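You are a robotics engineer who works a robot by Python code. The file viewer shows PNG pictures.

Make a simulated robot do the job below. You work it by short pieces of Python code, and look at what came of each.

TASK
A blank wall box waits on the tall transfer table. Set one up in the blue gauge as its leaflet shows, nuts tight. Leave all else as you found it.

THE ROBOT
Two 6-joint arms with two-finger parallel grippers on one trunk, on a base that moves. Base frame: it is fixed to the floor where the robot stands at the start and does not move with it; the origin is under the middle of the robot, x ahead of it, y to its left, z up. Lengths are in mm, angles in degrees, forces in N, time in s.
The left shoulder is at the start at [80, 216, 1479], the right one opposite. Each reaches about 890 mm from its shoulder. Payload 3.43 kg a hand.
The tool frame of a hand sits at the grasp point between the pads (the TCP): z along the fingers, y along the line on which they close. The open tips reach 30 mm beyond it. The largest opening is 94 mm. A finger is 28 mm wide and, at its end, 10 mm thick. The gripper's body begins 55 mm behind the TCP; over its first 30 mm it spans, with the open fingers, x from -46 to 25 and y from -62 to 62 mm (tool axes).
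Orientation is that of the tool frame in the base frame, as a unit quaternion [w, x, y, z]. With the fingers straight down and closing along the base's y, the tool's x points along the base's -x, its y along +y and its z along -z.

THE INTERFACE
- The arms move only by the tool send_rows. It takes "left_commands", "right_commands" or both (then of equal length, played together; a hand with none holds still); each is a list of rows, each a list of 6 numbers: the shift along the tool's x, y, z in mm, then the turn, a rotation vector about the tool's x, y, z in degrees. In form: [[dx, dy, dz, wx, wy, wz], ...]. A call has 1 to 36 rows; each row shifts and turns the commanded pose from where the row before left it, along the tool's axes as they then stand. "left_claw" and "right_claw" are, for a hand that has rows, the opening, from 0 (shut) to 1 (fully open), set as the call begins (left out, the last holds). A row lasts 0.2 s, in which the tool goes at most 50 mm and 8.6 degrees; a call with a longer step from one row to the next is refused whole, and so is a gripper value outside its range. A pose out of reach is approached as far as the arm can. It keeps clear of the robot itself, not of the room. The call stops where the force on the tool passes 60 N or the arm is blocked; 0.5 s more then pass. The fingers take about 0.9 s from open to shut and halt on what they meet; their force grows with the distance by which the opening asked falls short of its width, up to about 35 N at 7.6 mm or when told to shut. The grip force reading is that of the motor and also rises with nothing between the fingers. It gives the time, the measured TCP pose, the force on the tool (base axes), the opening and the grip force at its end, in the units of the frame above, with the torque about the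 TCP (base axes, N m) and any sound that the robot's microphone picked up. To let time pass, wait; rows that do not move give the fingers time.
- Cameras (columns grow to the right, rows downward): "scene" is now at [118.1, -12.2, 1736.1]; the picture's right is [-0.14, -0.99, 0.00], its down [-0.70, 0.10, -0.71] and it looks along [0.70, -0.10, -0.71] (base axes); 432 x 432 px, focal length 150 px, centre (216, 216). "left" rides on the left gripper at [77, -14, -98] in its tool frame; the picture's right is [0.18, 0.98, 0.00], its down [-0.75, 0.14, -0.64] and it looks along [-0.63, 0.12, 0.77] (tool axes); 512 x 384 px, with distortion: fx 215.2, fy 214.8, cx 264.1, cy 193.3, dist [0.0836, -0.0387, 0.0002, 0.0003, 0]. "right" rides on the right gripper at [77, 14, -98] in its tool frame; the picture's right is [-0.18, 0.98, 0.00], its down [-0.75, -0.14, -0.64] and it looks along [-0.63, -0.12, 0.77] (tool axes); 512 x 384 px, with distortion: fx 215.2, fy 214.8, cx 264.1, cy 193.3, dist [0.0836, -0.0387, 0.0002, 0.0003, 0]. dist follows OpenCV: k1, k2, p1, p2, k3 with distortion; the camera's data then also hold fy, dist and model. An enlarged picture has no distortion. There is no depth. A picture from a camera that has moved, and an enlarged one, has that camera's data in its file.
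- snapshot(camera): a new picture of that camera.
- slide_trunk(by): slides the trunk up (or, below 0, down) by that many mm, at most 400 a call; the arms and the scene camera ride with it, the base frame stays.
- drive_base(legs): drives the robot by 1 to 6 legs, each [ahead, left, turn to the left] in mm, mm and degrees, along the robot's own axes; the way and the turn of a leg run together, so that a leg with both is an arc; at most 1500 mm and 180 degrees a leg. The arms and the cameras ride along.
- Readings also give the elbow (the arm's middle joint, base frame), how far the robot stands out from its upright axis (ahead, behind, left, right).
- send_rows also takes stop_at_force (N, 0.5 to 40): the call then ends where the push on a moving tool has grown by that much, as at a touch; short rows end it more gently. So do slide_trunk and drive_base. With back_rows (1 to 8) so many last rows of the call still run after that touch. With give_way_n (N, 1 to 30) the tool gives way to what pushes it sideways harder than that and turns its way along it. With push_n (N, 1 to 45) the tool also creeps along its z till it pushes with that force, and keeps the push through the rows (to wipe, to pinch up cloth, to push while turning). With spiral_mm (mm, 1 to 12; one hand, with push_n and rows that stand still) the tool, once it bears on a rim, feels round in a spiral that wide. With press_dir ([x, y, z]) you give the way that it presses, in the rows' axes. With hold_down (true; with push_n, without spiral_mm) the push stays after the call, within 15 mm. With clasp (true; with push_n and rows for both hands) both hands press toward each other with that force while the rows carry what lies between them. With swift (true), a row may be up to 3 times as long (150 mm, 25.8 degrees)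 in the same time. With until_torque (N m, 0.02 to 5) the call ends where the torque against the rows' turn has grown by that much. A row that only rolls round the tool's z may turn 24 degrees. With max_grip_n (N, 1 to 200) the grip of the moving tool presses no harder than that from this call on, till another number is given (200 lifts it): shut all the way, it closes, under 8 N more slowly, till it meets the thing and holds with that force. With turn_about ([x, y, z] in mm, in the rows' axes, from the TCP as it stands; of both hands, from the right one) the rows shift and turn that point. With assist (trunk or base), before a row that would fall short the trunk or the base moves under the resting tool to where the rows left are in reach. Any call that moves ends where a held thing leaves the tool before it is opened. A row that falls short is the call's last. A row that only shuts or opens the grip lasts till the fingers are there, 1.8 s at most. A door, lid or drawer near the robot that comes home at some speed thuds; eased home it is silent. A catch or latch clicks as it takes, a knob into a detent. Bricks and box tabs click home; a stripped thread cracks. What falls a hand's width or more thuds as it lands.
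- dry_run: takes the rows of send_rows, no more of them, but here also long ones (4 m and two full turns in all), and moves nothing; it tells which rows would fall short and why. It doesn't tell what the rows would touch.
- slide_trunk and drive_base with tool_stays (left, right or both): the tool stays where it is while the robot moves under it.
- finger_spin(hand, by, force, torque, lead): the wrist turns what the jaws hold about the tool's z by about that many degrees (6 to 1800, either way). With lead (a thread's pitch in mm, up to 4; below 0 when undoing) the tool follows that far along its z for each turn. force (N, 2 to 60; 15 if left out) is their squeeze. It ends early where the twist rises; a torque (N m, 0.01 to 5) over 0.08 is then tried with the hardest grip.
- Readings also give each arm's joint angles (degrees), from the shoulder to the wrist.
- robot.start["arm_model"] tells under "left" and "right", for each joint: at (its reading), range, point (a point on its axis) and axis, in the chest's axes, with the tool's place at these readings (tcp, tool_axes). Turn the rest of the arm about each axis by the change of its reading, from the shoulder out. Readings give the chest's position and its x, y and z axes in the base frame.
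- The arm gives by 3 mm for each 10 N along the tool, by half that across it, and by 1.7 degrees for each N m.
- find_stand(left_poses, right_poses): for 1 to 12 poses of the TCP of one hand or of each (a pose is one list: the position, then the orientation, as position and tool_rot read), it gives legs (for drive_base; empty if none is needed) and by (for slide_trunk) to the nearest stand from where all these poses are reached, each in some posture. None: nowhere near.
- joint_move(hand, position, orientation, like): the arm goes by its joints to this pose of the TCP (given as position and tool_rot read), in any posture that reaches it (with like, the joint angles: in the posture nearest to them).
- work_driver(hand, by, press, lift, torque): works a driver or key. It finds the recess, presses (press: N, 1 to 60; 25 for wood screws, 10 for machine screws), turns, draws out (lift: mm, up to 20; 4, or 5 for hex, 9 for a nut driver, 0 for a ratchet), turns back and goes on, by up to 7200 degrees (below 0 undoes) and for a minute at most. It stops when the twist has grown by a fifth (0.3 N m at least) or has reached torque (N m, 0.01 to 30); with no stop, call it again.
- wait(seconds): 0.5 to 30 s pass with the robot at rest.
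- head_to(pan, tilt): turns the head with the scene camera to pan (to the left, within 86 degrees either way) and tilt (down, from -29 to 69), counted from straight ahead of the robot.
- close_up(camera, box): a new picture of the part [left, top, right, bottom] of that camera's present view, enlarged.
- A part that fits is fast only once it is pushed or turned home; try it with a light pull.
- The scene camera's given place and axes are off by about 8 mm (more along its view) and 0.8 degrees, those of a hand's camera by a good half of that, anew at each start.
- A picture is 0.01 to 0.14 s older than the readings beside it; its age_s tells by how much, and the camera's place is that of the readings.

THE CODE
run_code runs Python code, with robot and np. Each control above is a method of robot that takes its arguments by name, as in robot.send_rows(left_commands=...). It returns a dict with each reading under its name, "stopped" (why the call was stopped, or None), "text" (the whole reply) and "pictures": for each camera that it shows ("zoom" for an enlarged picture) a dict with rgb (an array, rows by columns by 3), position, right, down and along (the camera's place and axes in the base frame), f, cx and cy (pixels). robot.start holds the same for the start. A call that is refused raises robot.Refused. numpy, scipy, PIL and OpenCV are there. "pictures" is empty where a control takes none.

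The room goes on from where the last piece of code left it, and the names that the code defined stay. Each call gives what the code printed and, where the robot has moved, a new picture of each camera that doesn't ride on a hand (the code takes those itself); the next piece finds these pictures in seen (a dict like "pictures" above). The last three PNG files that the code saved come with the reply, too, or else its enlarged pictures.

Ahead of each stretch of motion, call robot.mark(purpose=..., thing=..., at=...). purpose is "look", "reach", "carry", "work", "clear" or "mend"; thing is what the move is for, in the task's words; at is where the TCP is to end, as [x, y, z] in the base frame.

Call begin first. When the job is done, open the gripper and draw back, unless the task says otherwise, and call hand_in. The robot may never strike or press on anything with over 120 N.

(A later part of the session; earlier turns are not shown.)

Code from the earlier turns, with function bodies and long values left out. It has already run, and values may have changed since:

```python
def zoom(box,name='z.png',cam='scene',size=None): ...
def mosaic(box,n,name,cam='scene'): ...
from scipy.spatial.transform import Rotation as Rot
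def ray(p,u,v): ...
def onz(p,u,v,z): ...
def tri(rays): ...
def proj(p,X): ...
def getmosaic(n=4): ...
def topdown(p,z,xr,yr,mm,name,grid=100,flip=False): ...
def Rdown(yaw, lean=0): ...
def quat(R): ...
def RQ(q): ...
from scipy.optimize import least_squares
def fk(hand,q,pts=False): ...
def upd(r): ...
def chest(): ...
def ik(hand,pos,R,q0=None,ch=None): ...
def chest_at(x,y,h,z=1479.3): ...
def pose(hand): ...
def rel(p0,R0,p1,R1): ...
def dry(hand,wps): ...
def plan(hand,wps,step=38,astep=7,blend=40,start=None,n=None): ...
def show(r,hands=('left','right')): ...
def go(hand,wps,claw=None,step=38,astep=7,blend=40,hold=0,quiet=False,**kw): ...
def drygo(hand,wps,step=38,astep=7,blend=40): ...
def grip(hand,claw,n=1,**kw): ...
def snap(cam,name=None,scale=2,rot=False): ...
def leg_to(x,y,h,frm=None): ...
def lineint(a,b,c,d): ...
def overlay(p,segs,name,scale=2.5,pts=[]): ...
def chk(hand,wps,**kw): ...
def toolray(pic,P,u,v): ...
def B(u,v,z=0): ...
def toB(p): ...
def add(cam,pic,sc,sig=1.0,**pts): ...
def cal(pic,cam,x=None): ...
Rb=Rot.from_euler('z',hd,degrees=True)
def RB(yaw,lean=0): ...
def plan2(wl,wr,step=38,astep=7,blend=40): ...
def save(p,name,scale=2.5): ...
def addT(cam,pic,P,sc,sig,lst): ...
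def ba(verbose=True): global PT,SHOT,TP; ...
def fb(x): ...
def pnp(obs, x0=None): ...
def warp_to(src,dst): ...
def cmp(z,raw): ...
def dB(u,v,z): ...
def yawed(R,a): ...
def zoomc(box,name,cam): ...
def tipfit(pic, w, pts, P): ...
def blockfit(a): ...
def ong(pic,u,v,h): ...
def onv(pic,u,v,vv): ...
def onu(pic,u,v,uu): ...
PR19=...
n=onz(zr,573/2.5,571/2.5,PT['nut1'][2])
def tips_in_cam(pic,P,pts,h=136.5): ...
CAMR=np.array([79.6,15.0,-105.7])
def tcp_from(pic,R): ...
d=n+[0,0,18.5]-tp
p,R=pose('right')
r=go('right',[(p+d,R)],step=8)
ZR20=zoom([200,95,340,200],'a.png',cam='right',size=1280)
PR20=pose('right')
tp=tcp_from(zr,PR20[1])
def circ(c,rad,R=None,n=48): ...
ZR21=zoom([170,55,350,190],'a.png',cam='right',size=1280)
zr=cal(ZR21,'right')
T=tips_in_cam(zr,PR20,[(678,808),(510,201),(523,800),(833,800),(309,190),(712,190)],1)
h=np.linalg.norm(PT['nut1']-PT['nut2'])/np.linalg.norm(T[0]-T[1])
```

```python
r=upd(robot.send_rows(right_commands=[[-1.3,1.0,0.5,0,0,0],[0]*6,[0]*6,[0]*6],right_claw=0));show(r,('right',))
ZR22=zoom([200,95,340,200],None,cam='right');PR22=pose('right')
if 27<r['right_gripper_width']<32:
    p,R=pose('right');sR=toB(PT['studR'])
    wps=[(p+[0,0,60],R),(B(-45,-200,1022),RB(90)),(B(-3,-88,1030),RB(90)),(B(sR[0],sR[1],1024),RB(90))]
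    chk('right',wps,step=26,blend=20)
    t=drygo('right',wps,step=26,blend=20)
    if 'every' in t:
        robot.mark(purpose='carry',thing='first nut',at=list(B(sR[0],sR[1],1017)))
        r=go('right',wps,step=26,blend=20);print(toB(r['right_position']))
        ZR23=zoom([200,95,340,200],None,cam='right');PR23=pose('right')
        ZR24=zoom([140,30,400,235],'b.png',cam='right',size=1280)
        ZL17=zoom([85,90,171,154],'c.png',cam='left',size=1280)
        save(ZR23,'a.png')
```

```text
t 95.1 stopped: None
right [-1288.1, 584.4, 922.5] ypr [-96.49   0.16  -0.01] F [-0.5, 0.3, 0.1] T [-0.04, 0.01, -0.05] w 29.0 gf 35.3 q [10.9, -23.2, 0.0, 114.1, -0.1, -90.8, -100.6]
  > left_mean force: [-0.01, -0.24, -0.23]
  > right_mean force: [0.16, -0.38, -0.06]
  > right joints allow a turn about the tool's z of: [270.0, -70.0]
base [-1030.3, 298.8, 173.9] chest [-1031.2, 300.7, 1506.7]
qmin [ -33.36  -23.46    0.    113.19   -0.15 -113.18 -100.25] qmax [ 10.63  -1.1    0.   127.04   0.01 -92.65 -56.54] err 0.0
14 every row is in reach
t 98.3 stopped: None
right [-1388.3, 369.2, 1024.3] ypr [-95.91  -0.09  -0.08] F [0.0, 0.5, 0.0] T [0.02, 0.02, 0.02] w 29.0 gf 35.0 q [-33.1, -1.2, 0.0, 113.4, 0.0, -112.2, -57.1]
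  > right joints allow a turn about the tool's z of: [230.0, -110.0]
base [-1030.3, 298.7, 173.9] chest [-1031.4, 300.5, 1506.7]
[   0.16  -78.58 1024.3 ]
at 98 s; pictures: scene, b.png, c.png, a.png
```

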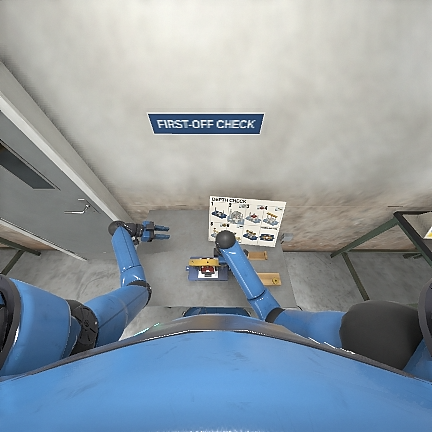

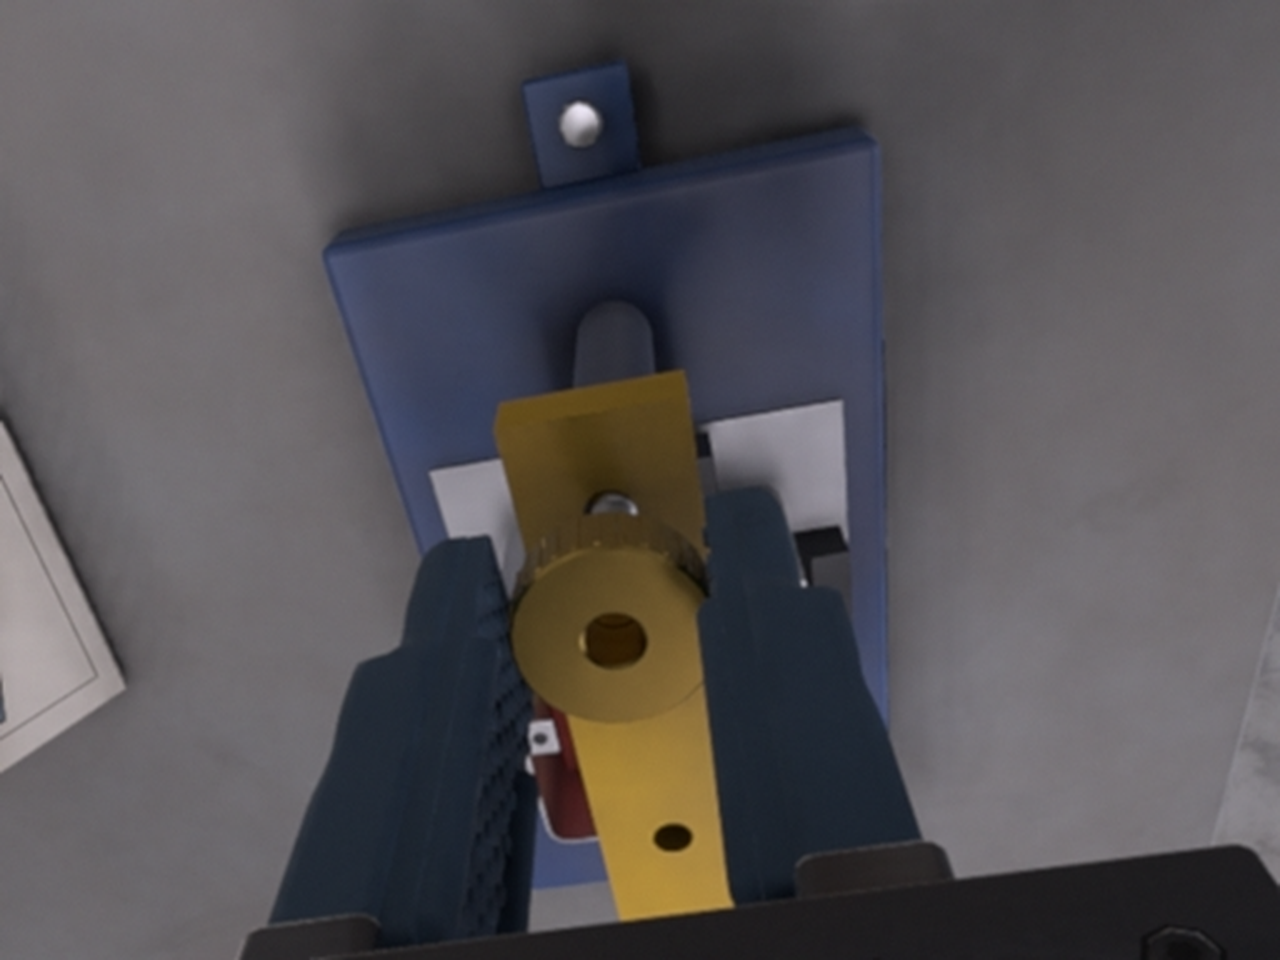

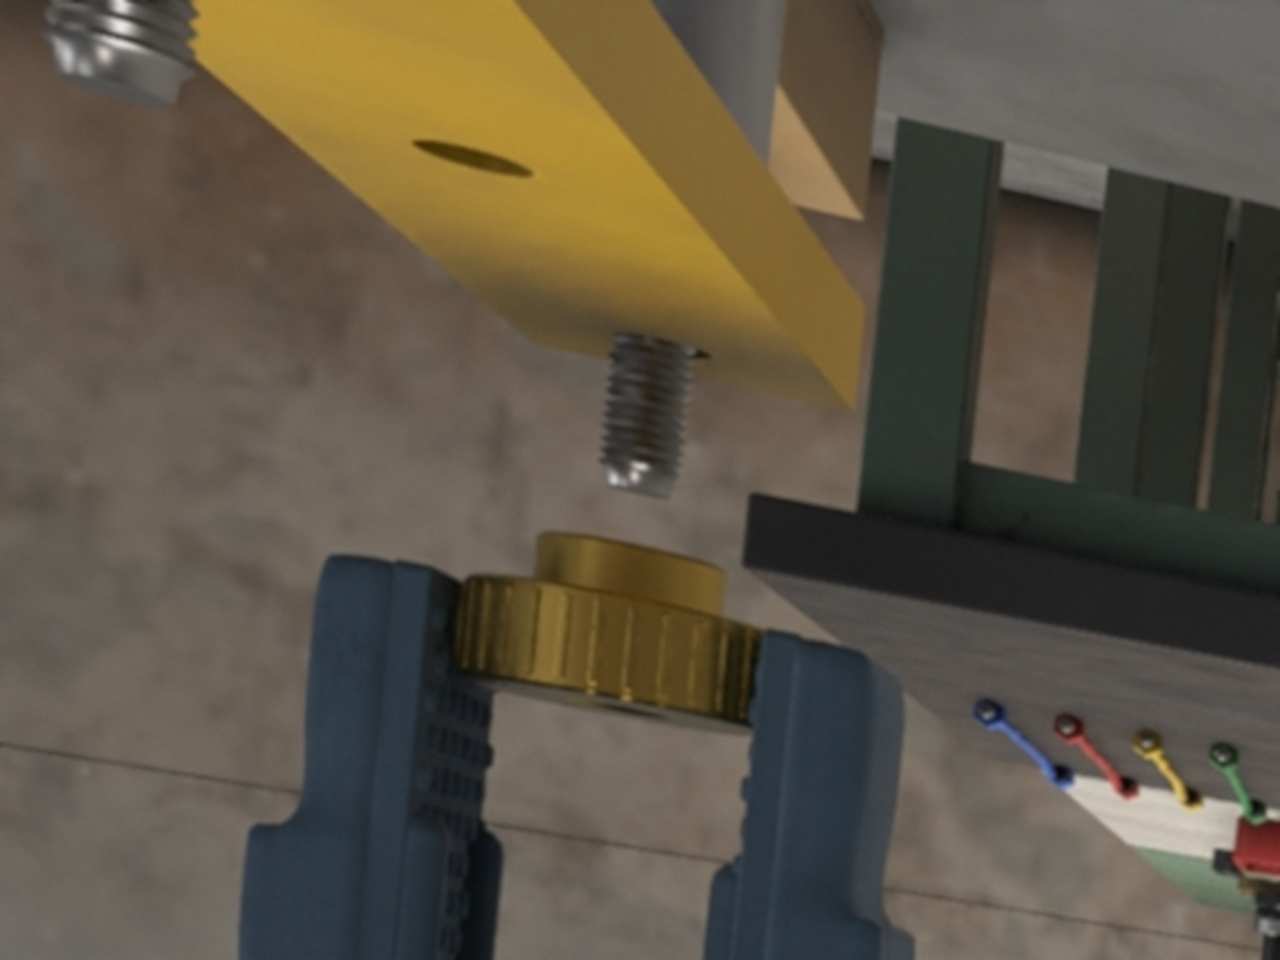

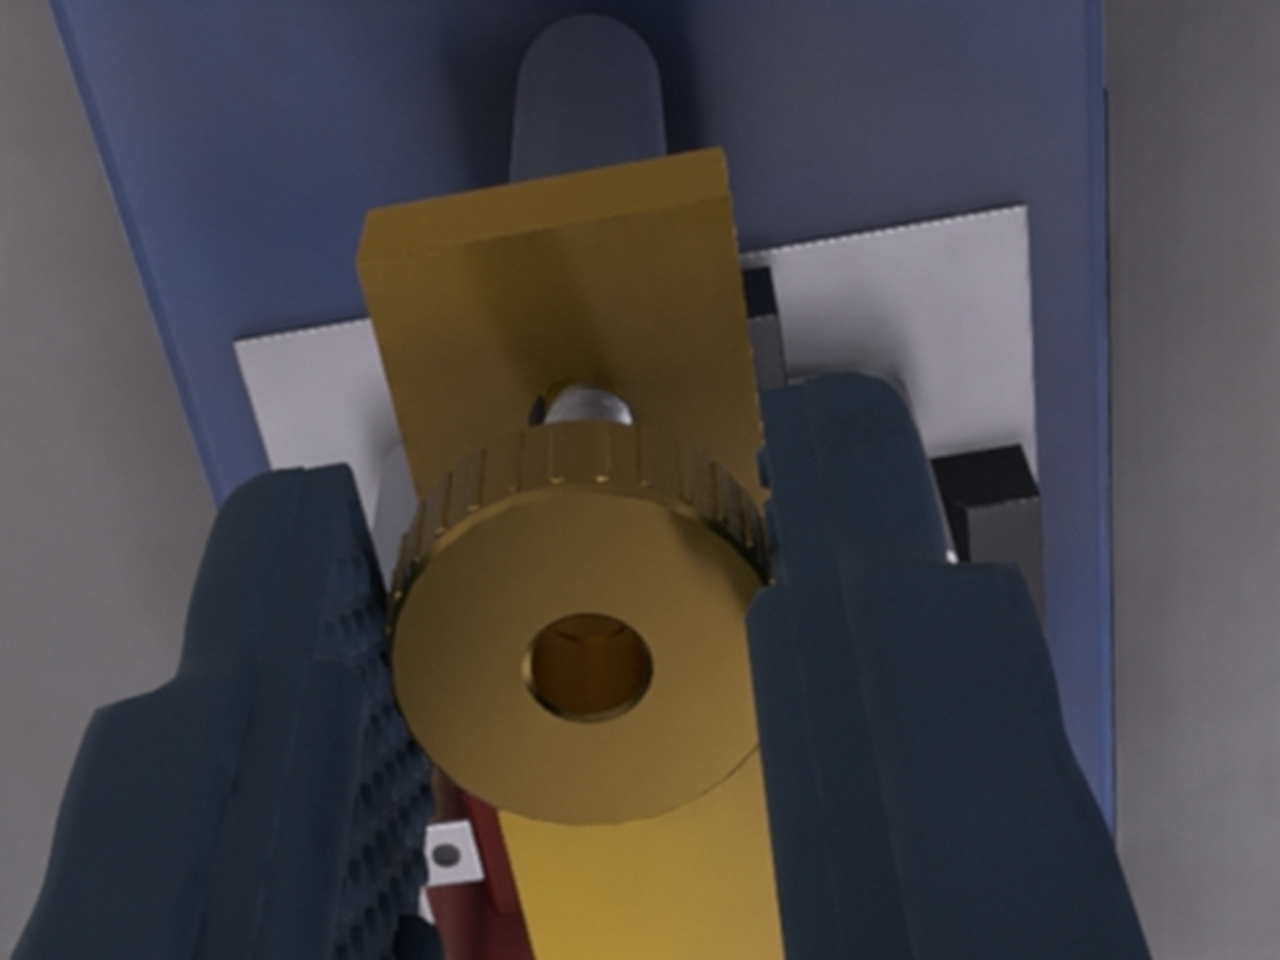

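```python
G0=(PT['pFR']+PT['pFL']+PT['pBL']+PT['pBR'])/4*[1,1,0];zP=PT['pFR'][2]
GM={k:toB(v)-[0,0,zP] for k,v in PT.items()}
def reg(obs,st=3,sr=.2):
    # small rigid correction of one shot so that its rays meet the known gauge points; returns a function for rays in gauge axes
    rr=[(GM[k],ray(pic,u/2.5,v/2.5)) for pic,k,(u,v) in obs]
    def tr(x,o,d): return toB(o)-[0,0,zP]+x[:3],Rot.from_rotvec(np.radians(x[3:])).apply(Rb.inv().apply(d))
    def f(x):
        out=[]
        for q,(o,d) in rr:
            o,d=tr(x,o,d);v=q-o;out.append(1e3*(v/np.linalg.norm(v)-d)/.7)
        return np.concatenate(out+[x[:3]/st,x[3:]/sr])
    s_=least_squares(f,np.zeros(6));print('reg',s_.x,np.linalg.norm(s_.fun[:-6].reshape(-1,3),axis=1))
    return lambda pic,u,v:tr(s_.x,*ray(pic,u/2.5,v/2.5))
def cut(r,ax,val): o,d=r;return o+d*(val-o[ax])/d[ax]
a=cal(ZR24,'right');b=cal(ZR23,'right');c=cal(ZL17,'left')
fr=reg([(a,'sR',(580,126)),(a,'cH',(673,837)),(b,'pFR',(1027,205)),(b,'pBR',(234,342)),(b,'lugB',(446,855))])
fl=reg([(c,'studR',(639,491)),(c,'cH',(473,159)),(c,'studL',(119,90))])
nt,res=tri([fr(b,587,669),fl(c,616,706)]);print('nut top',nt,res,'stud',GM['studR'],nt-GM['studR'])
print('boss bottom',cut(fl(c,632,556),1,nt[1]),'stud',cut(fl(c,639,491),1,-78))
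print('in tool',tips_in_cam(b,PR23,[(587,669)],fr(b,587,669)[0][2]-nt[2])+CAMR)
print('bridge end',cut(fr(b,358,262),2,GM['cH'][2]),cut(fr(b,730,196),2,GM['cH'][2]))
```

```text
reg [-0.83 -0.23 -0.24  0.05 -0.02 -0.04] [1.08 0.46 0.92 1.58 0.75]
reg [ 0.33  0.28 -0.37 -0.01 -0.01  0.01] [0.15 0.25 0.11]
nut top [  0.01 -78.33 132.63] [0.05, 0.05] stud [  0.08 -78.14 109.08] [-0.07 -0.19 23.55]
boss bottom [  0.04 -78.33 116.15] stud [  0.15 -78.   109.08]
in tool [[ 0.43  0.44 18.74]]
bridge end [ 16.53 -96.7   92.99] [-15.29 -96.69  92.99]
at 98 s; pictures: none, as the robot has not moved
```

```python
p,R=pose('right')
r=go('right',[(p+dB(0,0.2,-20),R)],step=1.5,stop_at_force=4,hold=2);print(toB(r['right_position']))
ZL18=zoom([85,90,171,154],'c.png',cam='left',size=1280)
ZR25=zoom([200,95,340,200],'a.png',cam='right',size=1280)
```

```text
t 100.4 stopped: stopped in row 8 (right hand): the force on the tool changed by as much as was asked; the commanded pose now lies on the row's line, as far along as the tool got
right [-1388.2, 369.4, 1019.5] ypr [-95.91  -0.17  -0.15] F [0.9, 0.5, 0.4] T [0.01, -0.05, 0.01] w 29.0 gf 35.4 q [-33.2, -1.7, 0.0, 112.8, 0.0, -110.9, -57.0]
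  > right joints allow a turn about the tool's z of: [230.0, -110.0]
  > stopped in row 8 (right hand): the force on the tool changed by as much as was asked; the commanded pose now lies on the row's line, as far along as the tool got
base [-1030.3, 298.8, 173.9] chest [-1031.2, 300.7, 1506.7]
[   0.15  -78.94 1019.5 ]
at 100 s; pictures: scene, c.png, a.png
```

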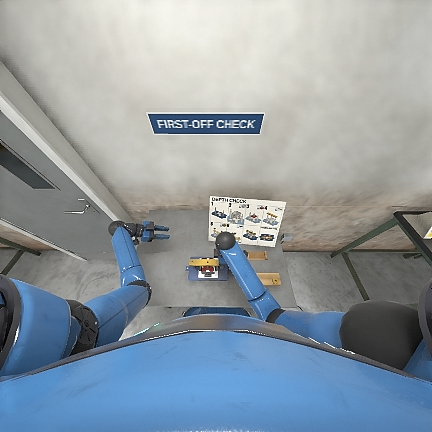

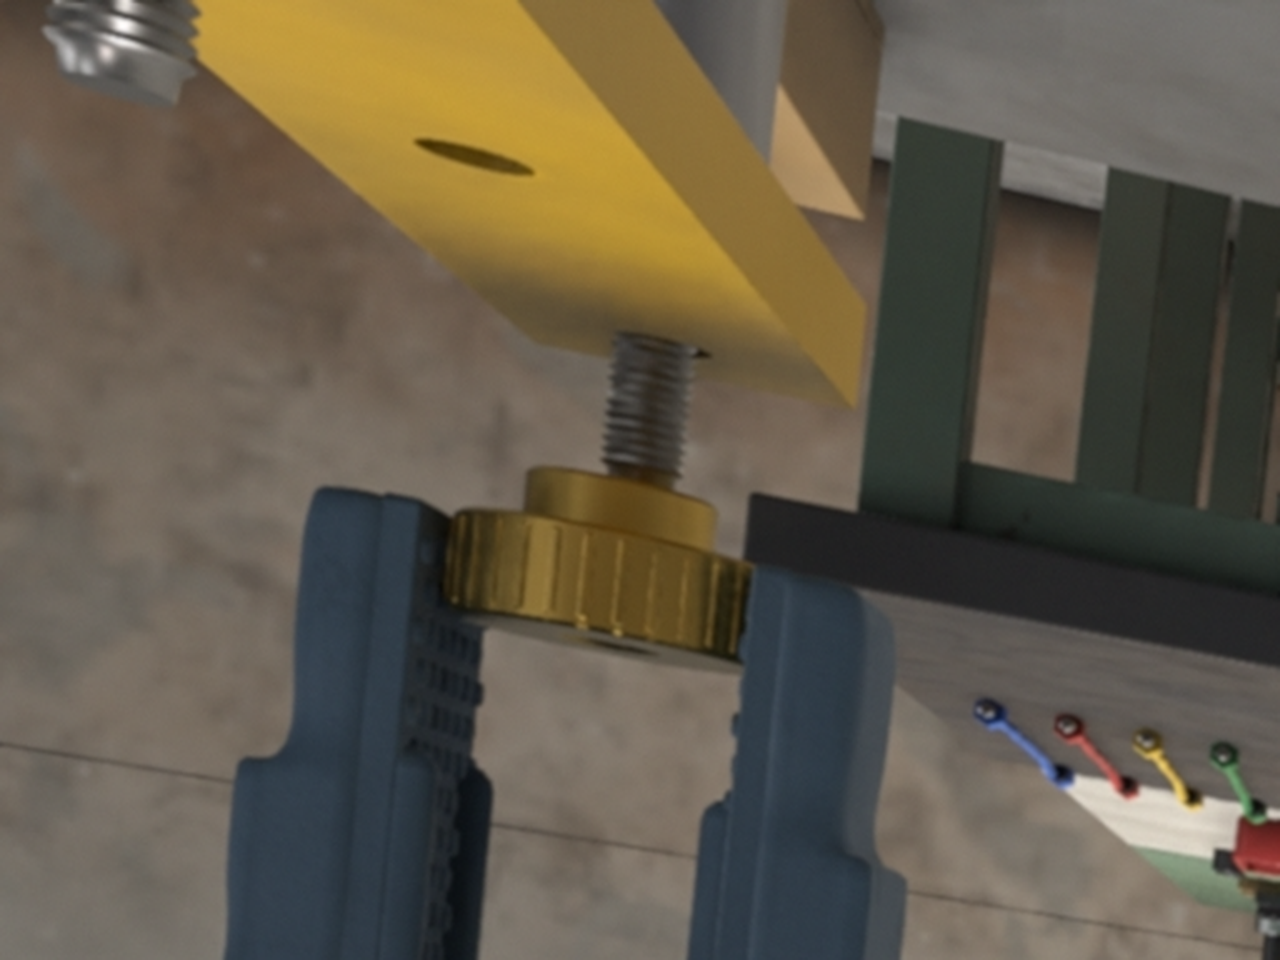

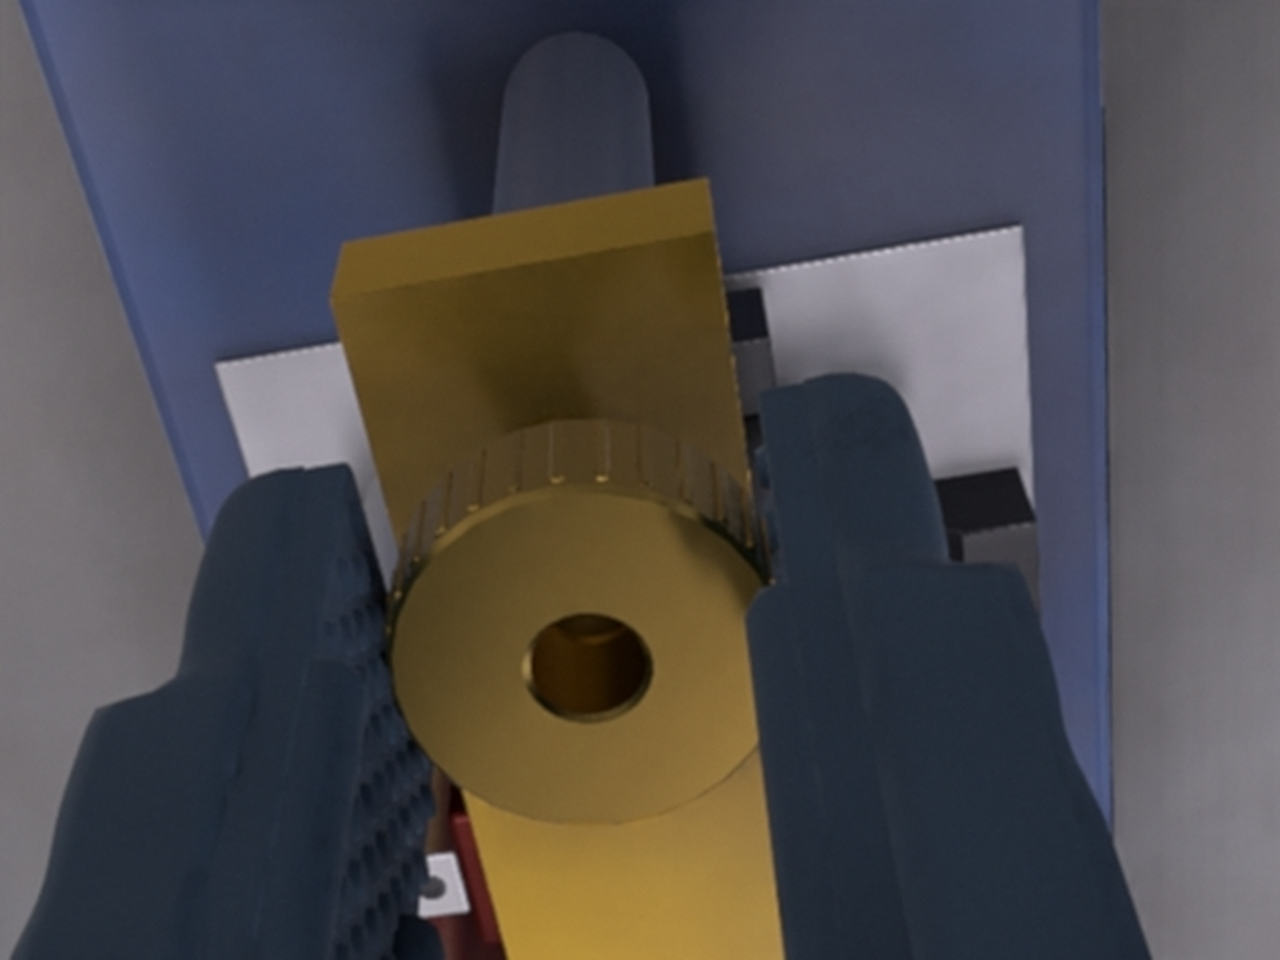

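```python
b=cal(ZR25,'right');c=cal(ZL18,'left')
GM['bRB']=np.array([16.53,-96.7,92.99]);GM['bRF']=np.array([-15.29,-96.69,92.99])
fr=reg([(b,'bRB',(331,299)),(b,'bRF',(715,230)),(b,'pFR',(1022,225)),(b,'pBR',(215,363)),(b,'lugB',(432,887))])
fl=reg([(c,'cH',(474,157)),(c,'studL',(119,89))])
nt,res=tri([fr(b,587,669),fl(c,607,642)]);print('nut top',nt,res,nt-GM['studR'])
print('boss bottom',cut(fl(c,622,491),1,nt[1]))
```

```text
reg [ 0.19 -0.3  -0.87  0.12  0.05 -0.05] [0.59 0.42 1.04 1.57 1.18]
reg [ 0.29  0.15 -0.55 -0.03 -0.01  0.02] [0.22 0.18]
nut top [ -1.57 -78.59 126.01] [0.01, 0.01] [-1.65 -0.45 16.93]
boss bottom [ -1.58 -78.59 109.51]
at 100 s; pictures: none, as the robot has not moved
```

```python
def nudge(hand,du,dv,dz,n=2,hold=1,**kw):
    p,R=pose(hand);d=R.inv().apply(dB(du,dv,dz))/n
    r=upd(robot.send_rows(**{hand+'_commands':[list(map(float,d))+[0,0,0]]*n+[[0]*6]*hold},**kw));show(r,(hand,));print(toB(r[hand+'_position']));return r
r=nudge('right',1.65,0.45,0)
ZL18=zoom([85,90,171,154],'c.png',cam='left',size=1280)
ZR25=zoom([200,95,340,200],'a.png',cam='right',size=1280)
```

```text
t 101.1 stopped: None
right [-1388.8, 370.3, 1019.7] ypr [-95.91  -0.09  -0.08] F [0.1, -0.2, -1.7] T [0.0, -0.02, -0.03] w 29.0 gf 35.0 q [-33.1, -1.6, 0.0, 112.7, 0.0, -111.0, -57.1]
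  > right joints allow a turn about the tool's z of: [230.0, -110.0]
base [-1030.3, 298.7, 173.9] chest [-1031.5, 300.7, 1506.7]
[   0.84  -79.77 1019.7 ]
at 101 s; pictures: scene, c.png, a.png
```

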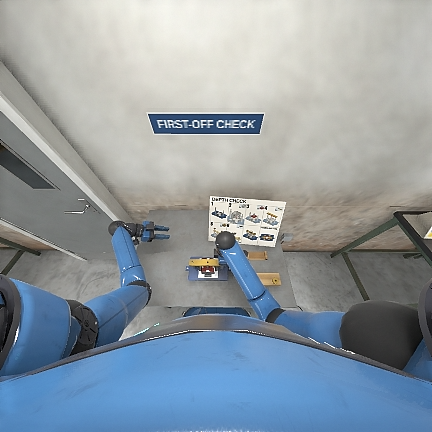

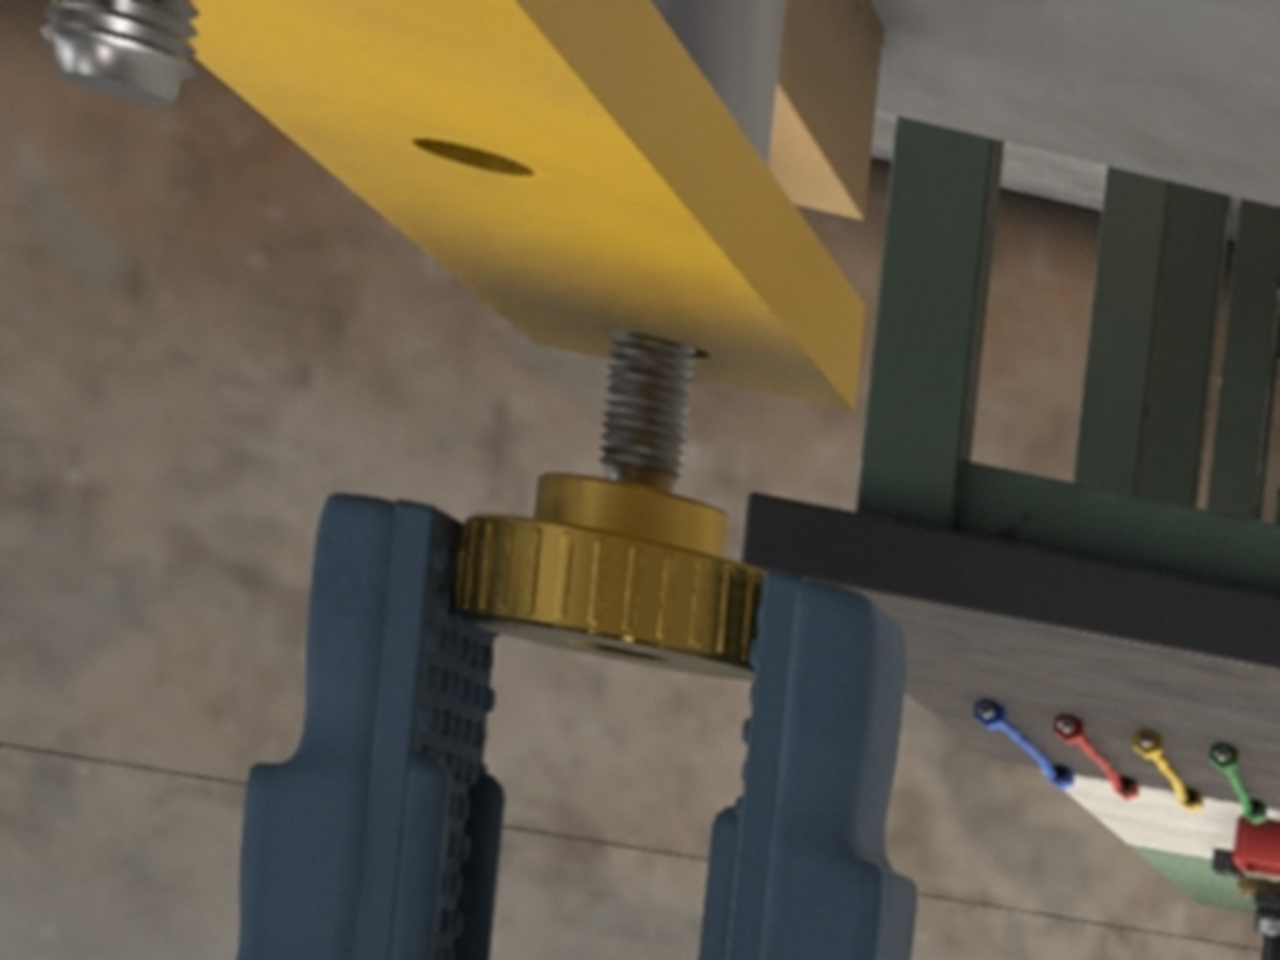

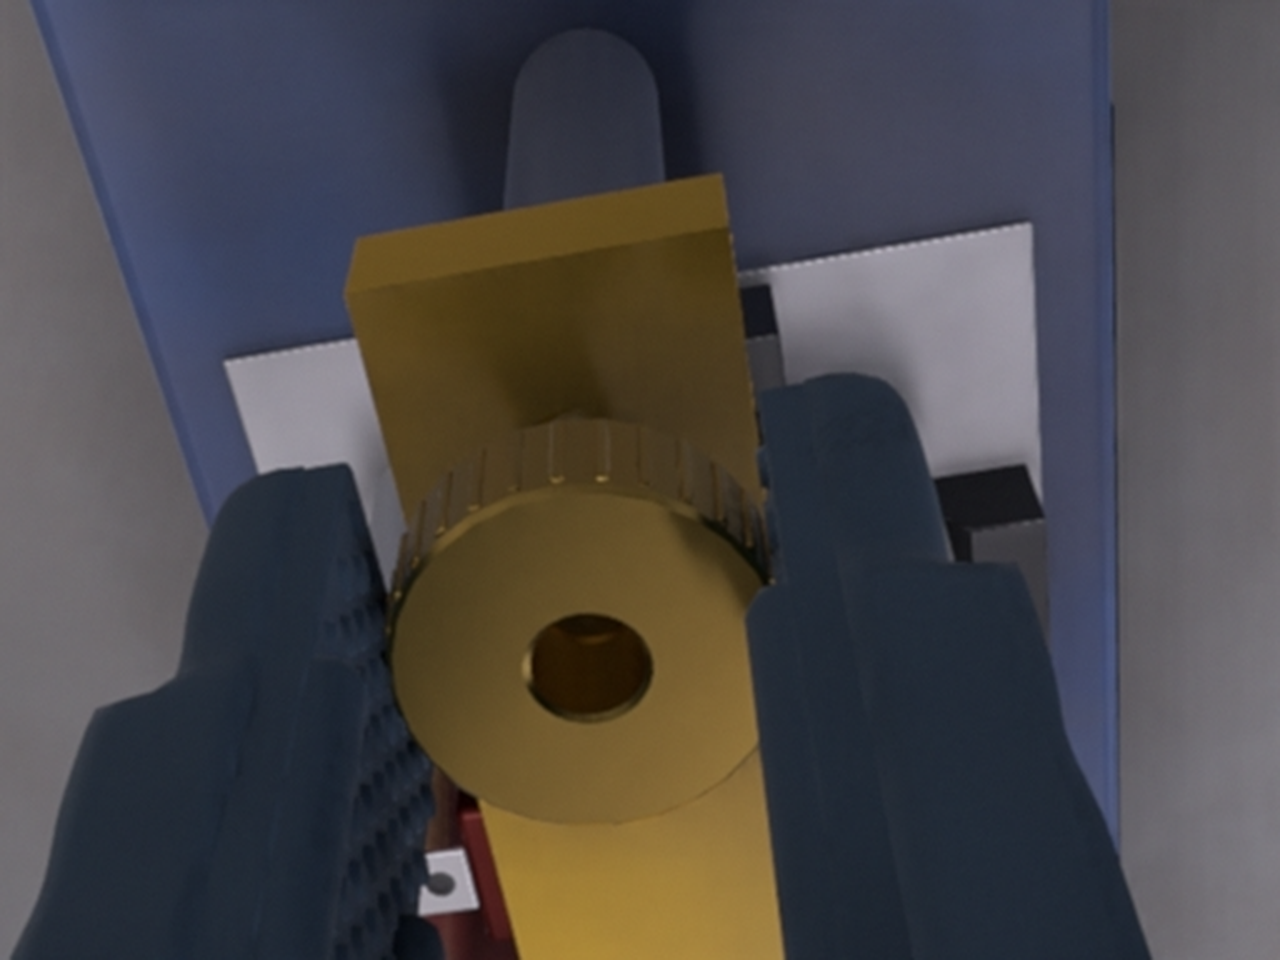

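```python
robot.mark(purpose='work',thing='first nut',at=list(B(0,-78,1002)))
r=nudge('right',0.9,0.2,0,n=2,hold=3,push_n=4)
ZL18=zoom([85,90,171,154],'c.png',cam='left',size=1280)
ZR25=zoom([200,95,340,200],'a.png',cam='right',size=1280)
```

```text
t 102.5 stopped: None
right [-1390.2, 369.1, 1012.5] ypr [-95.91  -0.09  -0.08] F [1.8, -0.1, -0.4] T [-0.01, -0.02, 0.0] w 29.0 gf 34.8 q [-33.1, -1.6, 0.0, 111.4, 0.0, -109.7, -57.1]
  > left_mean force: [-0.12, -0.23, 0.06]
  > right_mean force: [0.47, 0.27, -1.17]
  > right joints allow a turn about the tool's z of: [230.0, -110.0]
base [-1030.3, 298.8, 173.9] chest [-1031.1, 300.8, 1506.7]
[   2.1   -78.43 1012.5 ]
at 102 s; pictures: scene, c.png, a.png
```

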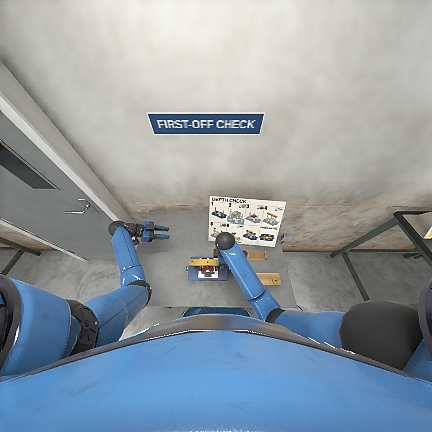

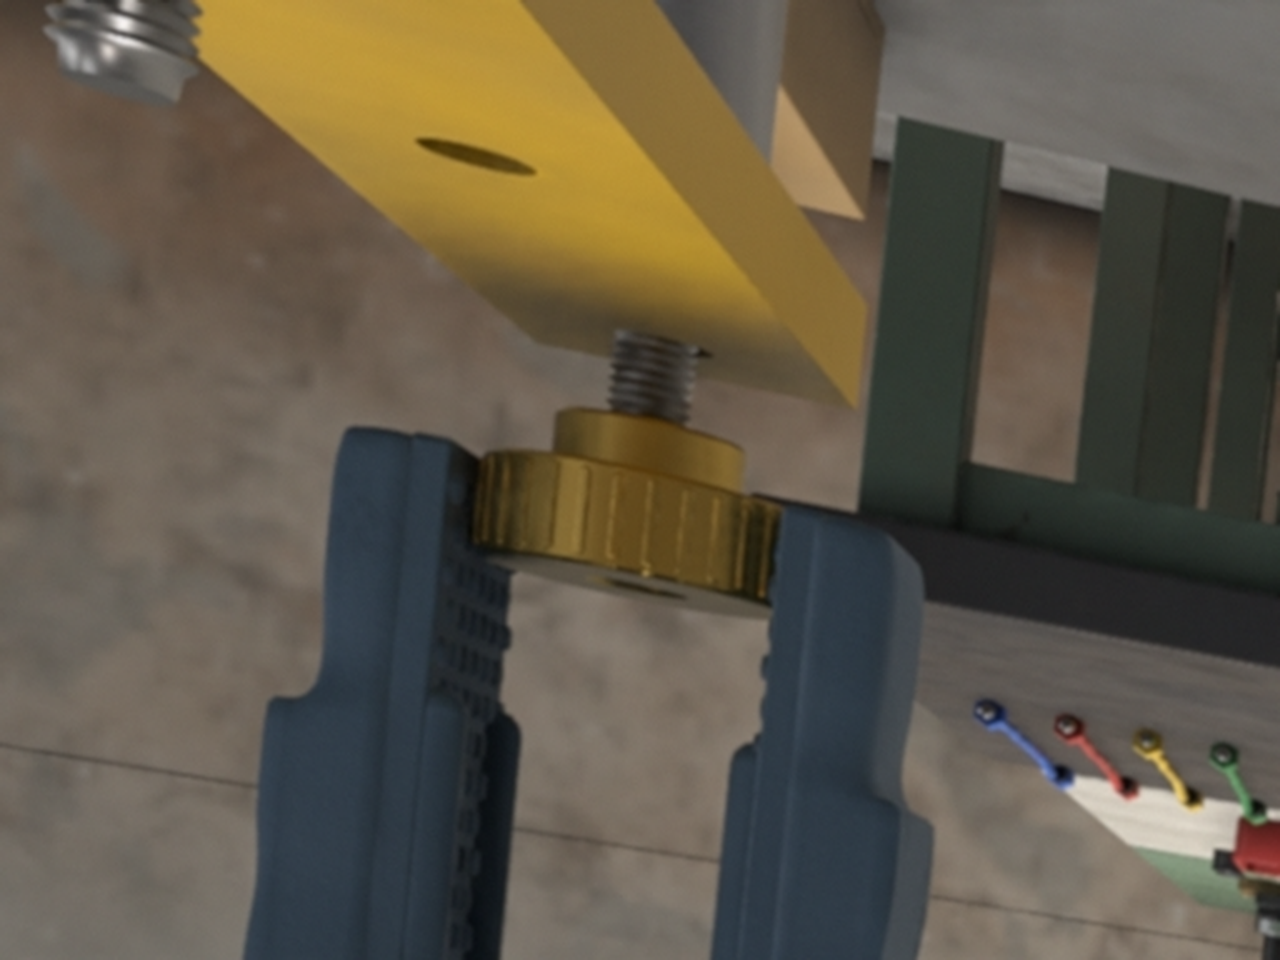

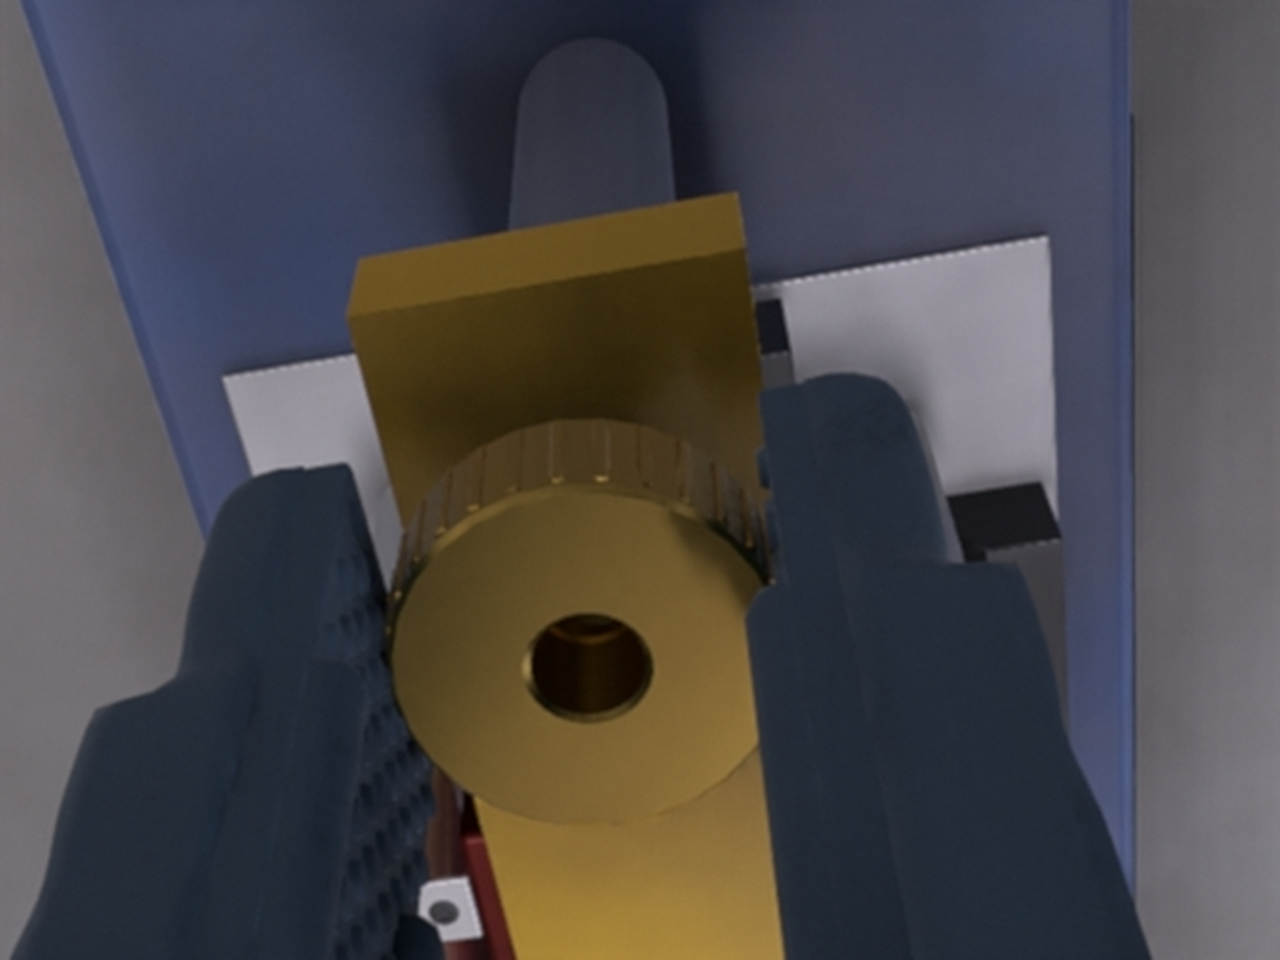

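```python
r=upd(robot.send_rows(right_commands=[[0]*6]*3+[[0,0,0,0,0,18]]*10+[[0]*6]*2,push_n=4,until_torque=0.25));show(r,('right',));print(toB(r['right_position']))
ZL18=zoom([85,90,171,154],'c.png',cam='left',size=1280)
ZR25=zoom([200,95,340,200],'a.png',cam='right',size=1280)
```

```text
t 105.6 stopped: None
right [-1388.6, 367.7, 1006.7] ypr [84.25  0.24 -0.09] F [2.1, -3.0, 6.6] T [-0.12, -0.04, 0.01] w 29.0 gf 35.3 q [-33.1, -1.7, 0.0, 110.6, 0.3, -108.7, 123.0]
  > left_mean force: [0.11, 0.09, 0.25]
  > right_mean force: [2.15, -4.13, 2.88]
  > right joints allow a turn about the tool's z of: [50.0, -290.0]
base [-1030.3, 298.7, 173.9] chest [-1029.5, 298.5, 1507.7]
[   0.36  -77.21 1006.7 ]
at 106 s; pictures: scene, c.png, a.png
```

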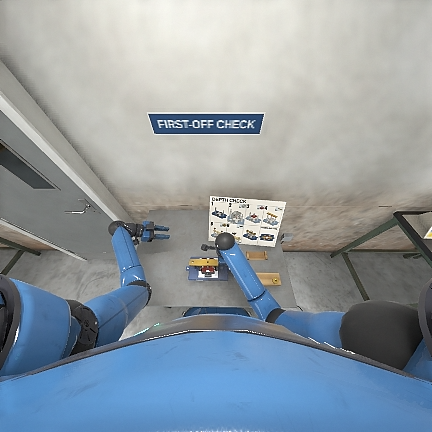

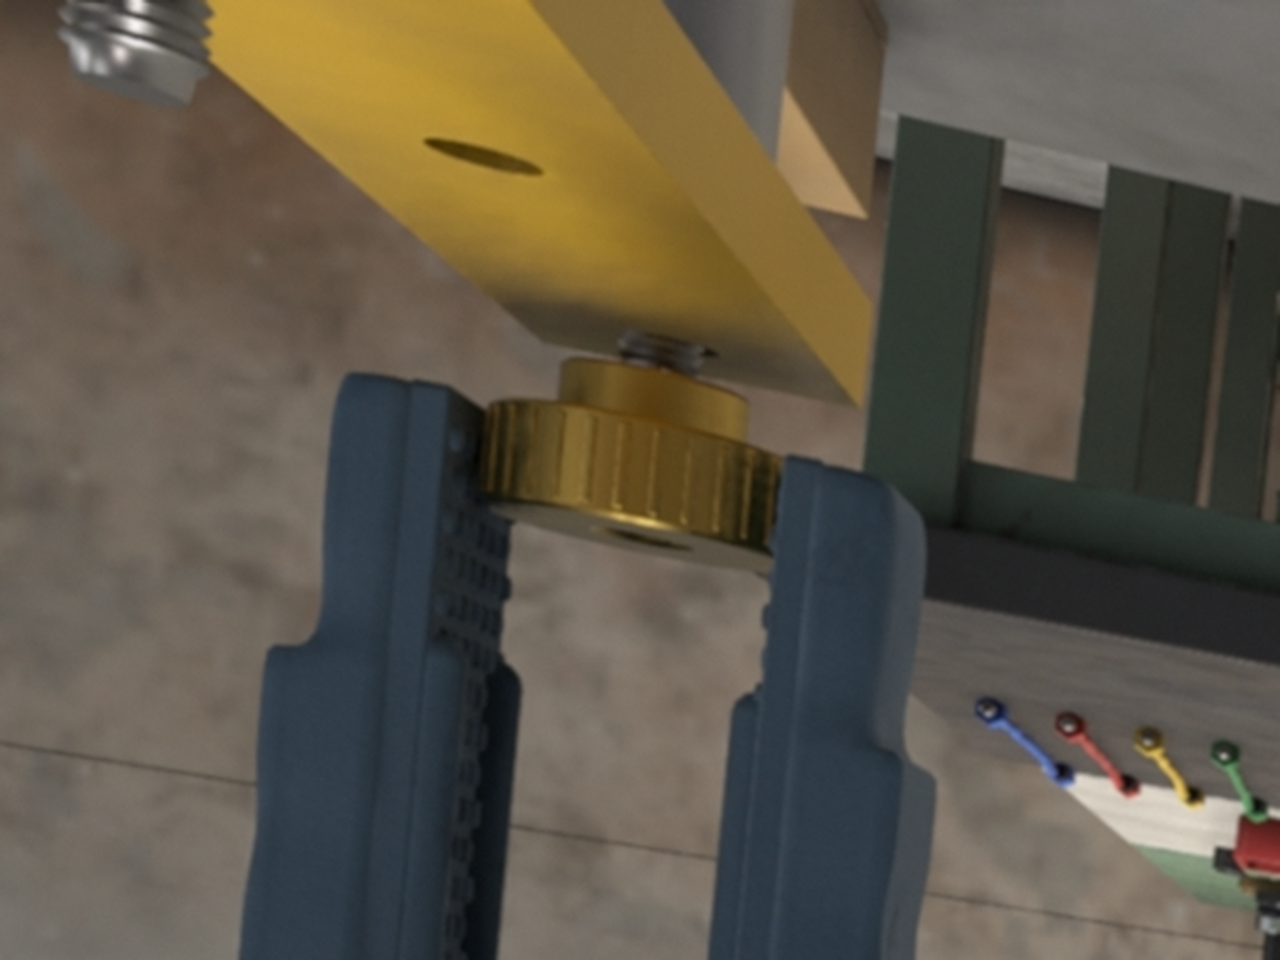

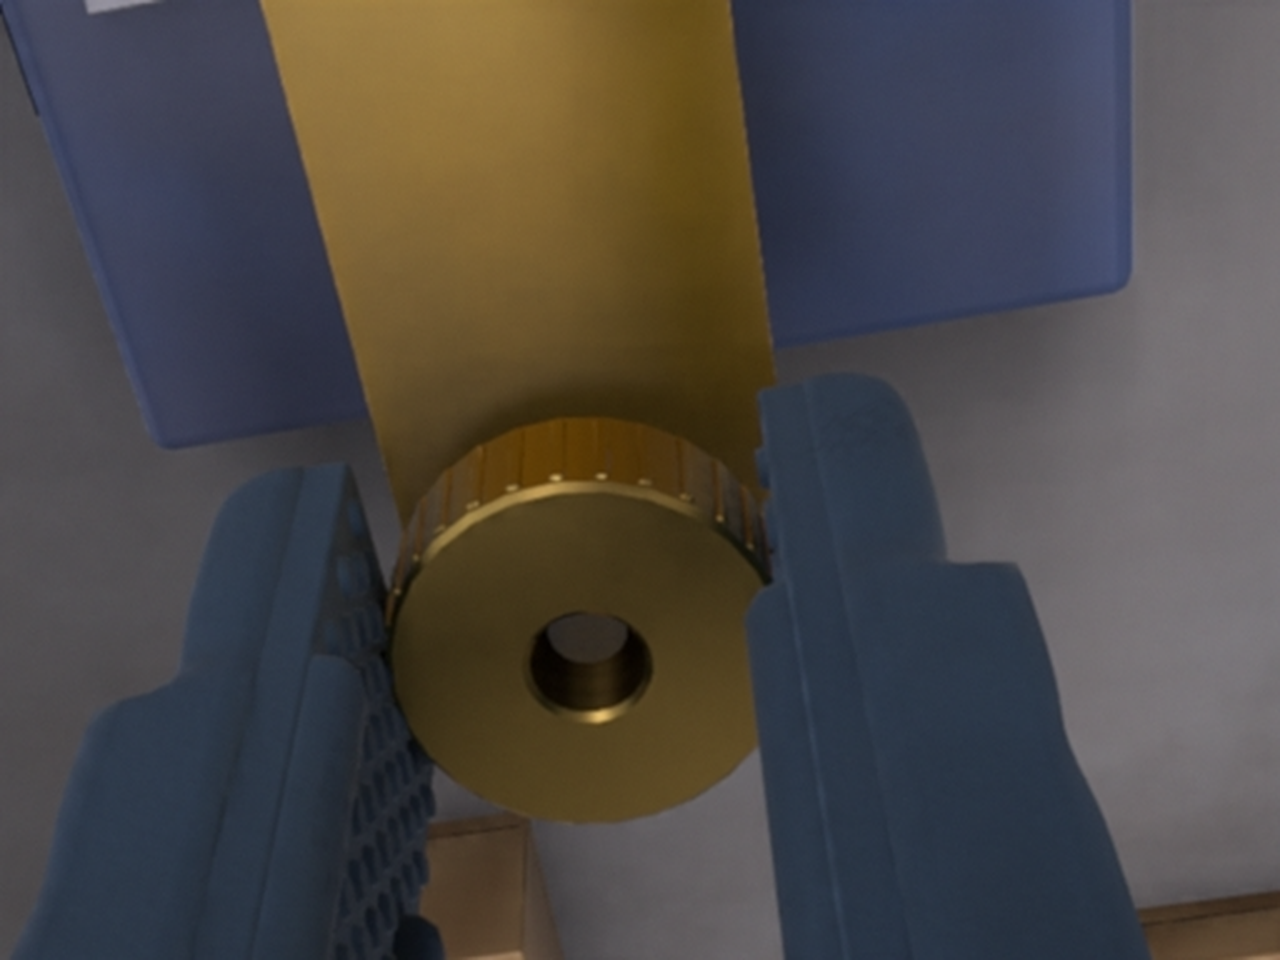

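```python
c=cal(ZL18,'left');fl=reg([(c,'cH',(484,157)),(c,'studL',(132,88))]);print('top',cut(fl(c,641,537),1,-78),GM['cH'])
r=upd(robot.finger_spin(hand='right',by=540,force=15,lead=1.25));show(r,('right',));print(toB(r['right_position']))
ZL18=zoom([85,90,171,154],'c.png',cam='left',size=1280)
ZR25=zoom([200,95,340,200],'a.png',cam='right',size=1280)
```

```text
reg [-0.22 -0.58 -0.18  0.    0.01 -0.06] [0.27 0.22]
top [  0.19 -78.   114.36] [ 0.81 -0.69 92.99]
t 129.8 stopped: None
right [-1389.3, 367.3, 1005.1] ypr [84.32 -0.08  0.08] F [0.7, 0.0, -0.5] T [0.01, 0.02, 0.01] w 45.3 gf 0.0 q [-33.4, -1.8, 0.0, 110.4, -0.1, -108.5, 123.1]
  > left_mean force: [-0.04, 0.22, 0.24]
  > right_mean force: [0.04, -0.3, -1.28]
  > fingers rolled: 540.0
  > strokes: 4
base [-1030.3, 298.8, 173.9] chest [-1031.0, 300.0, 1506.9]
[   1.01  -76.74 1005.1 ]
at 130 s; pictures: scene, c.png, a.png
```

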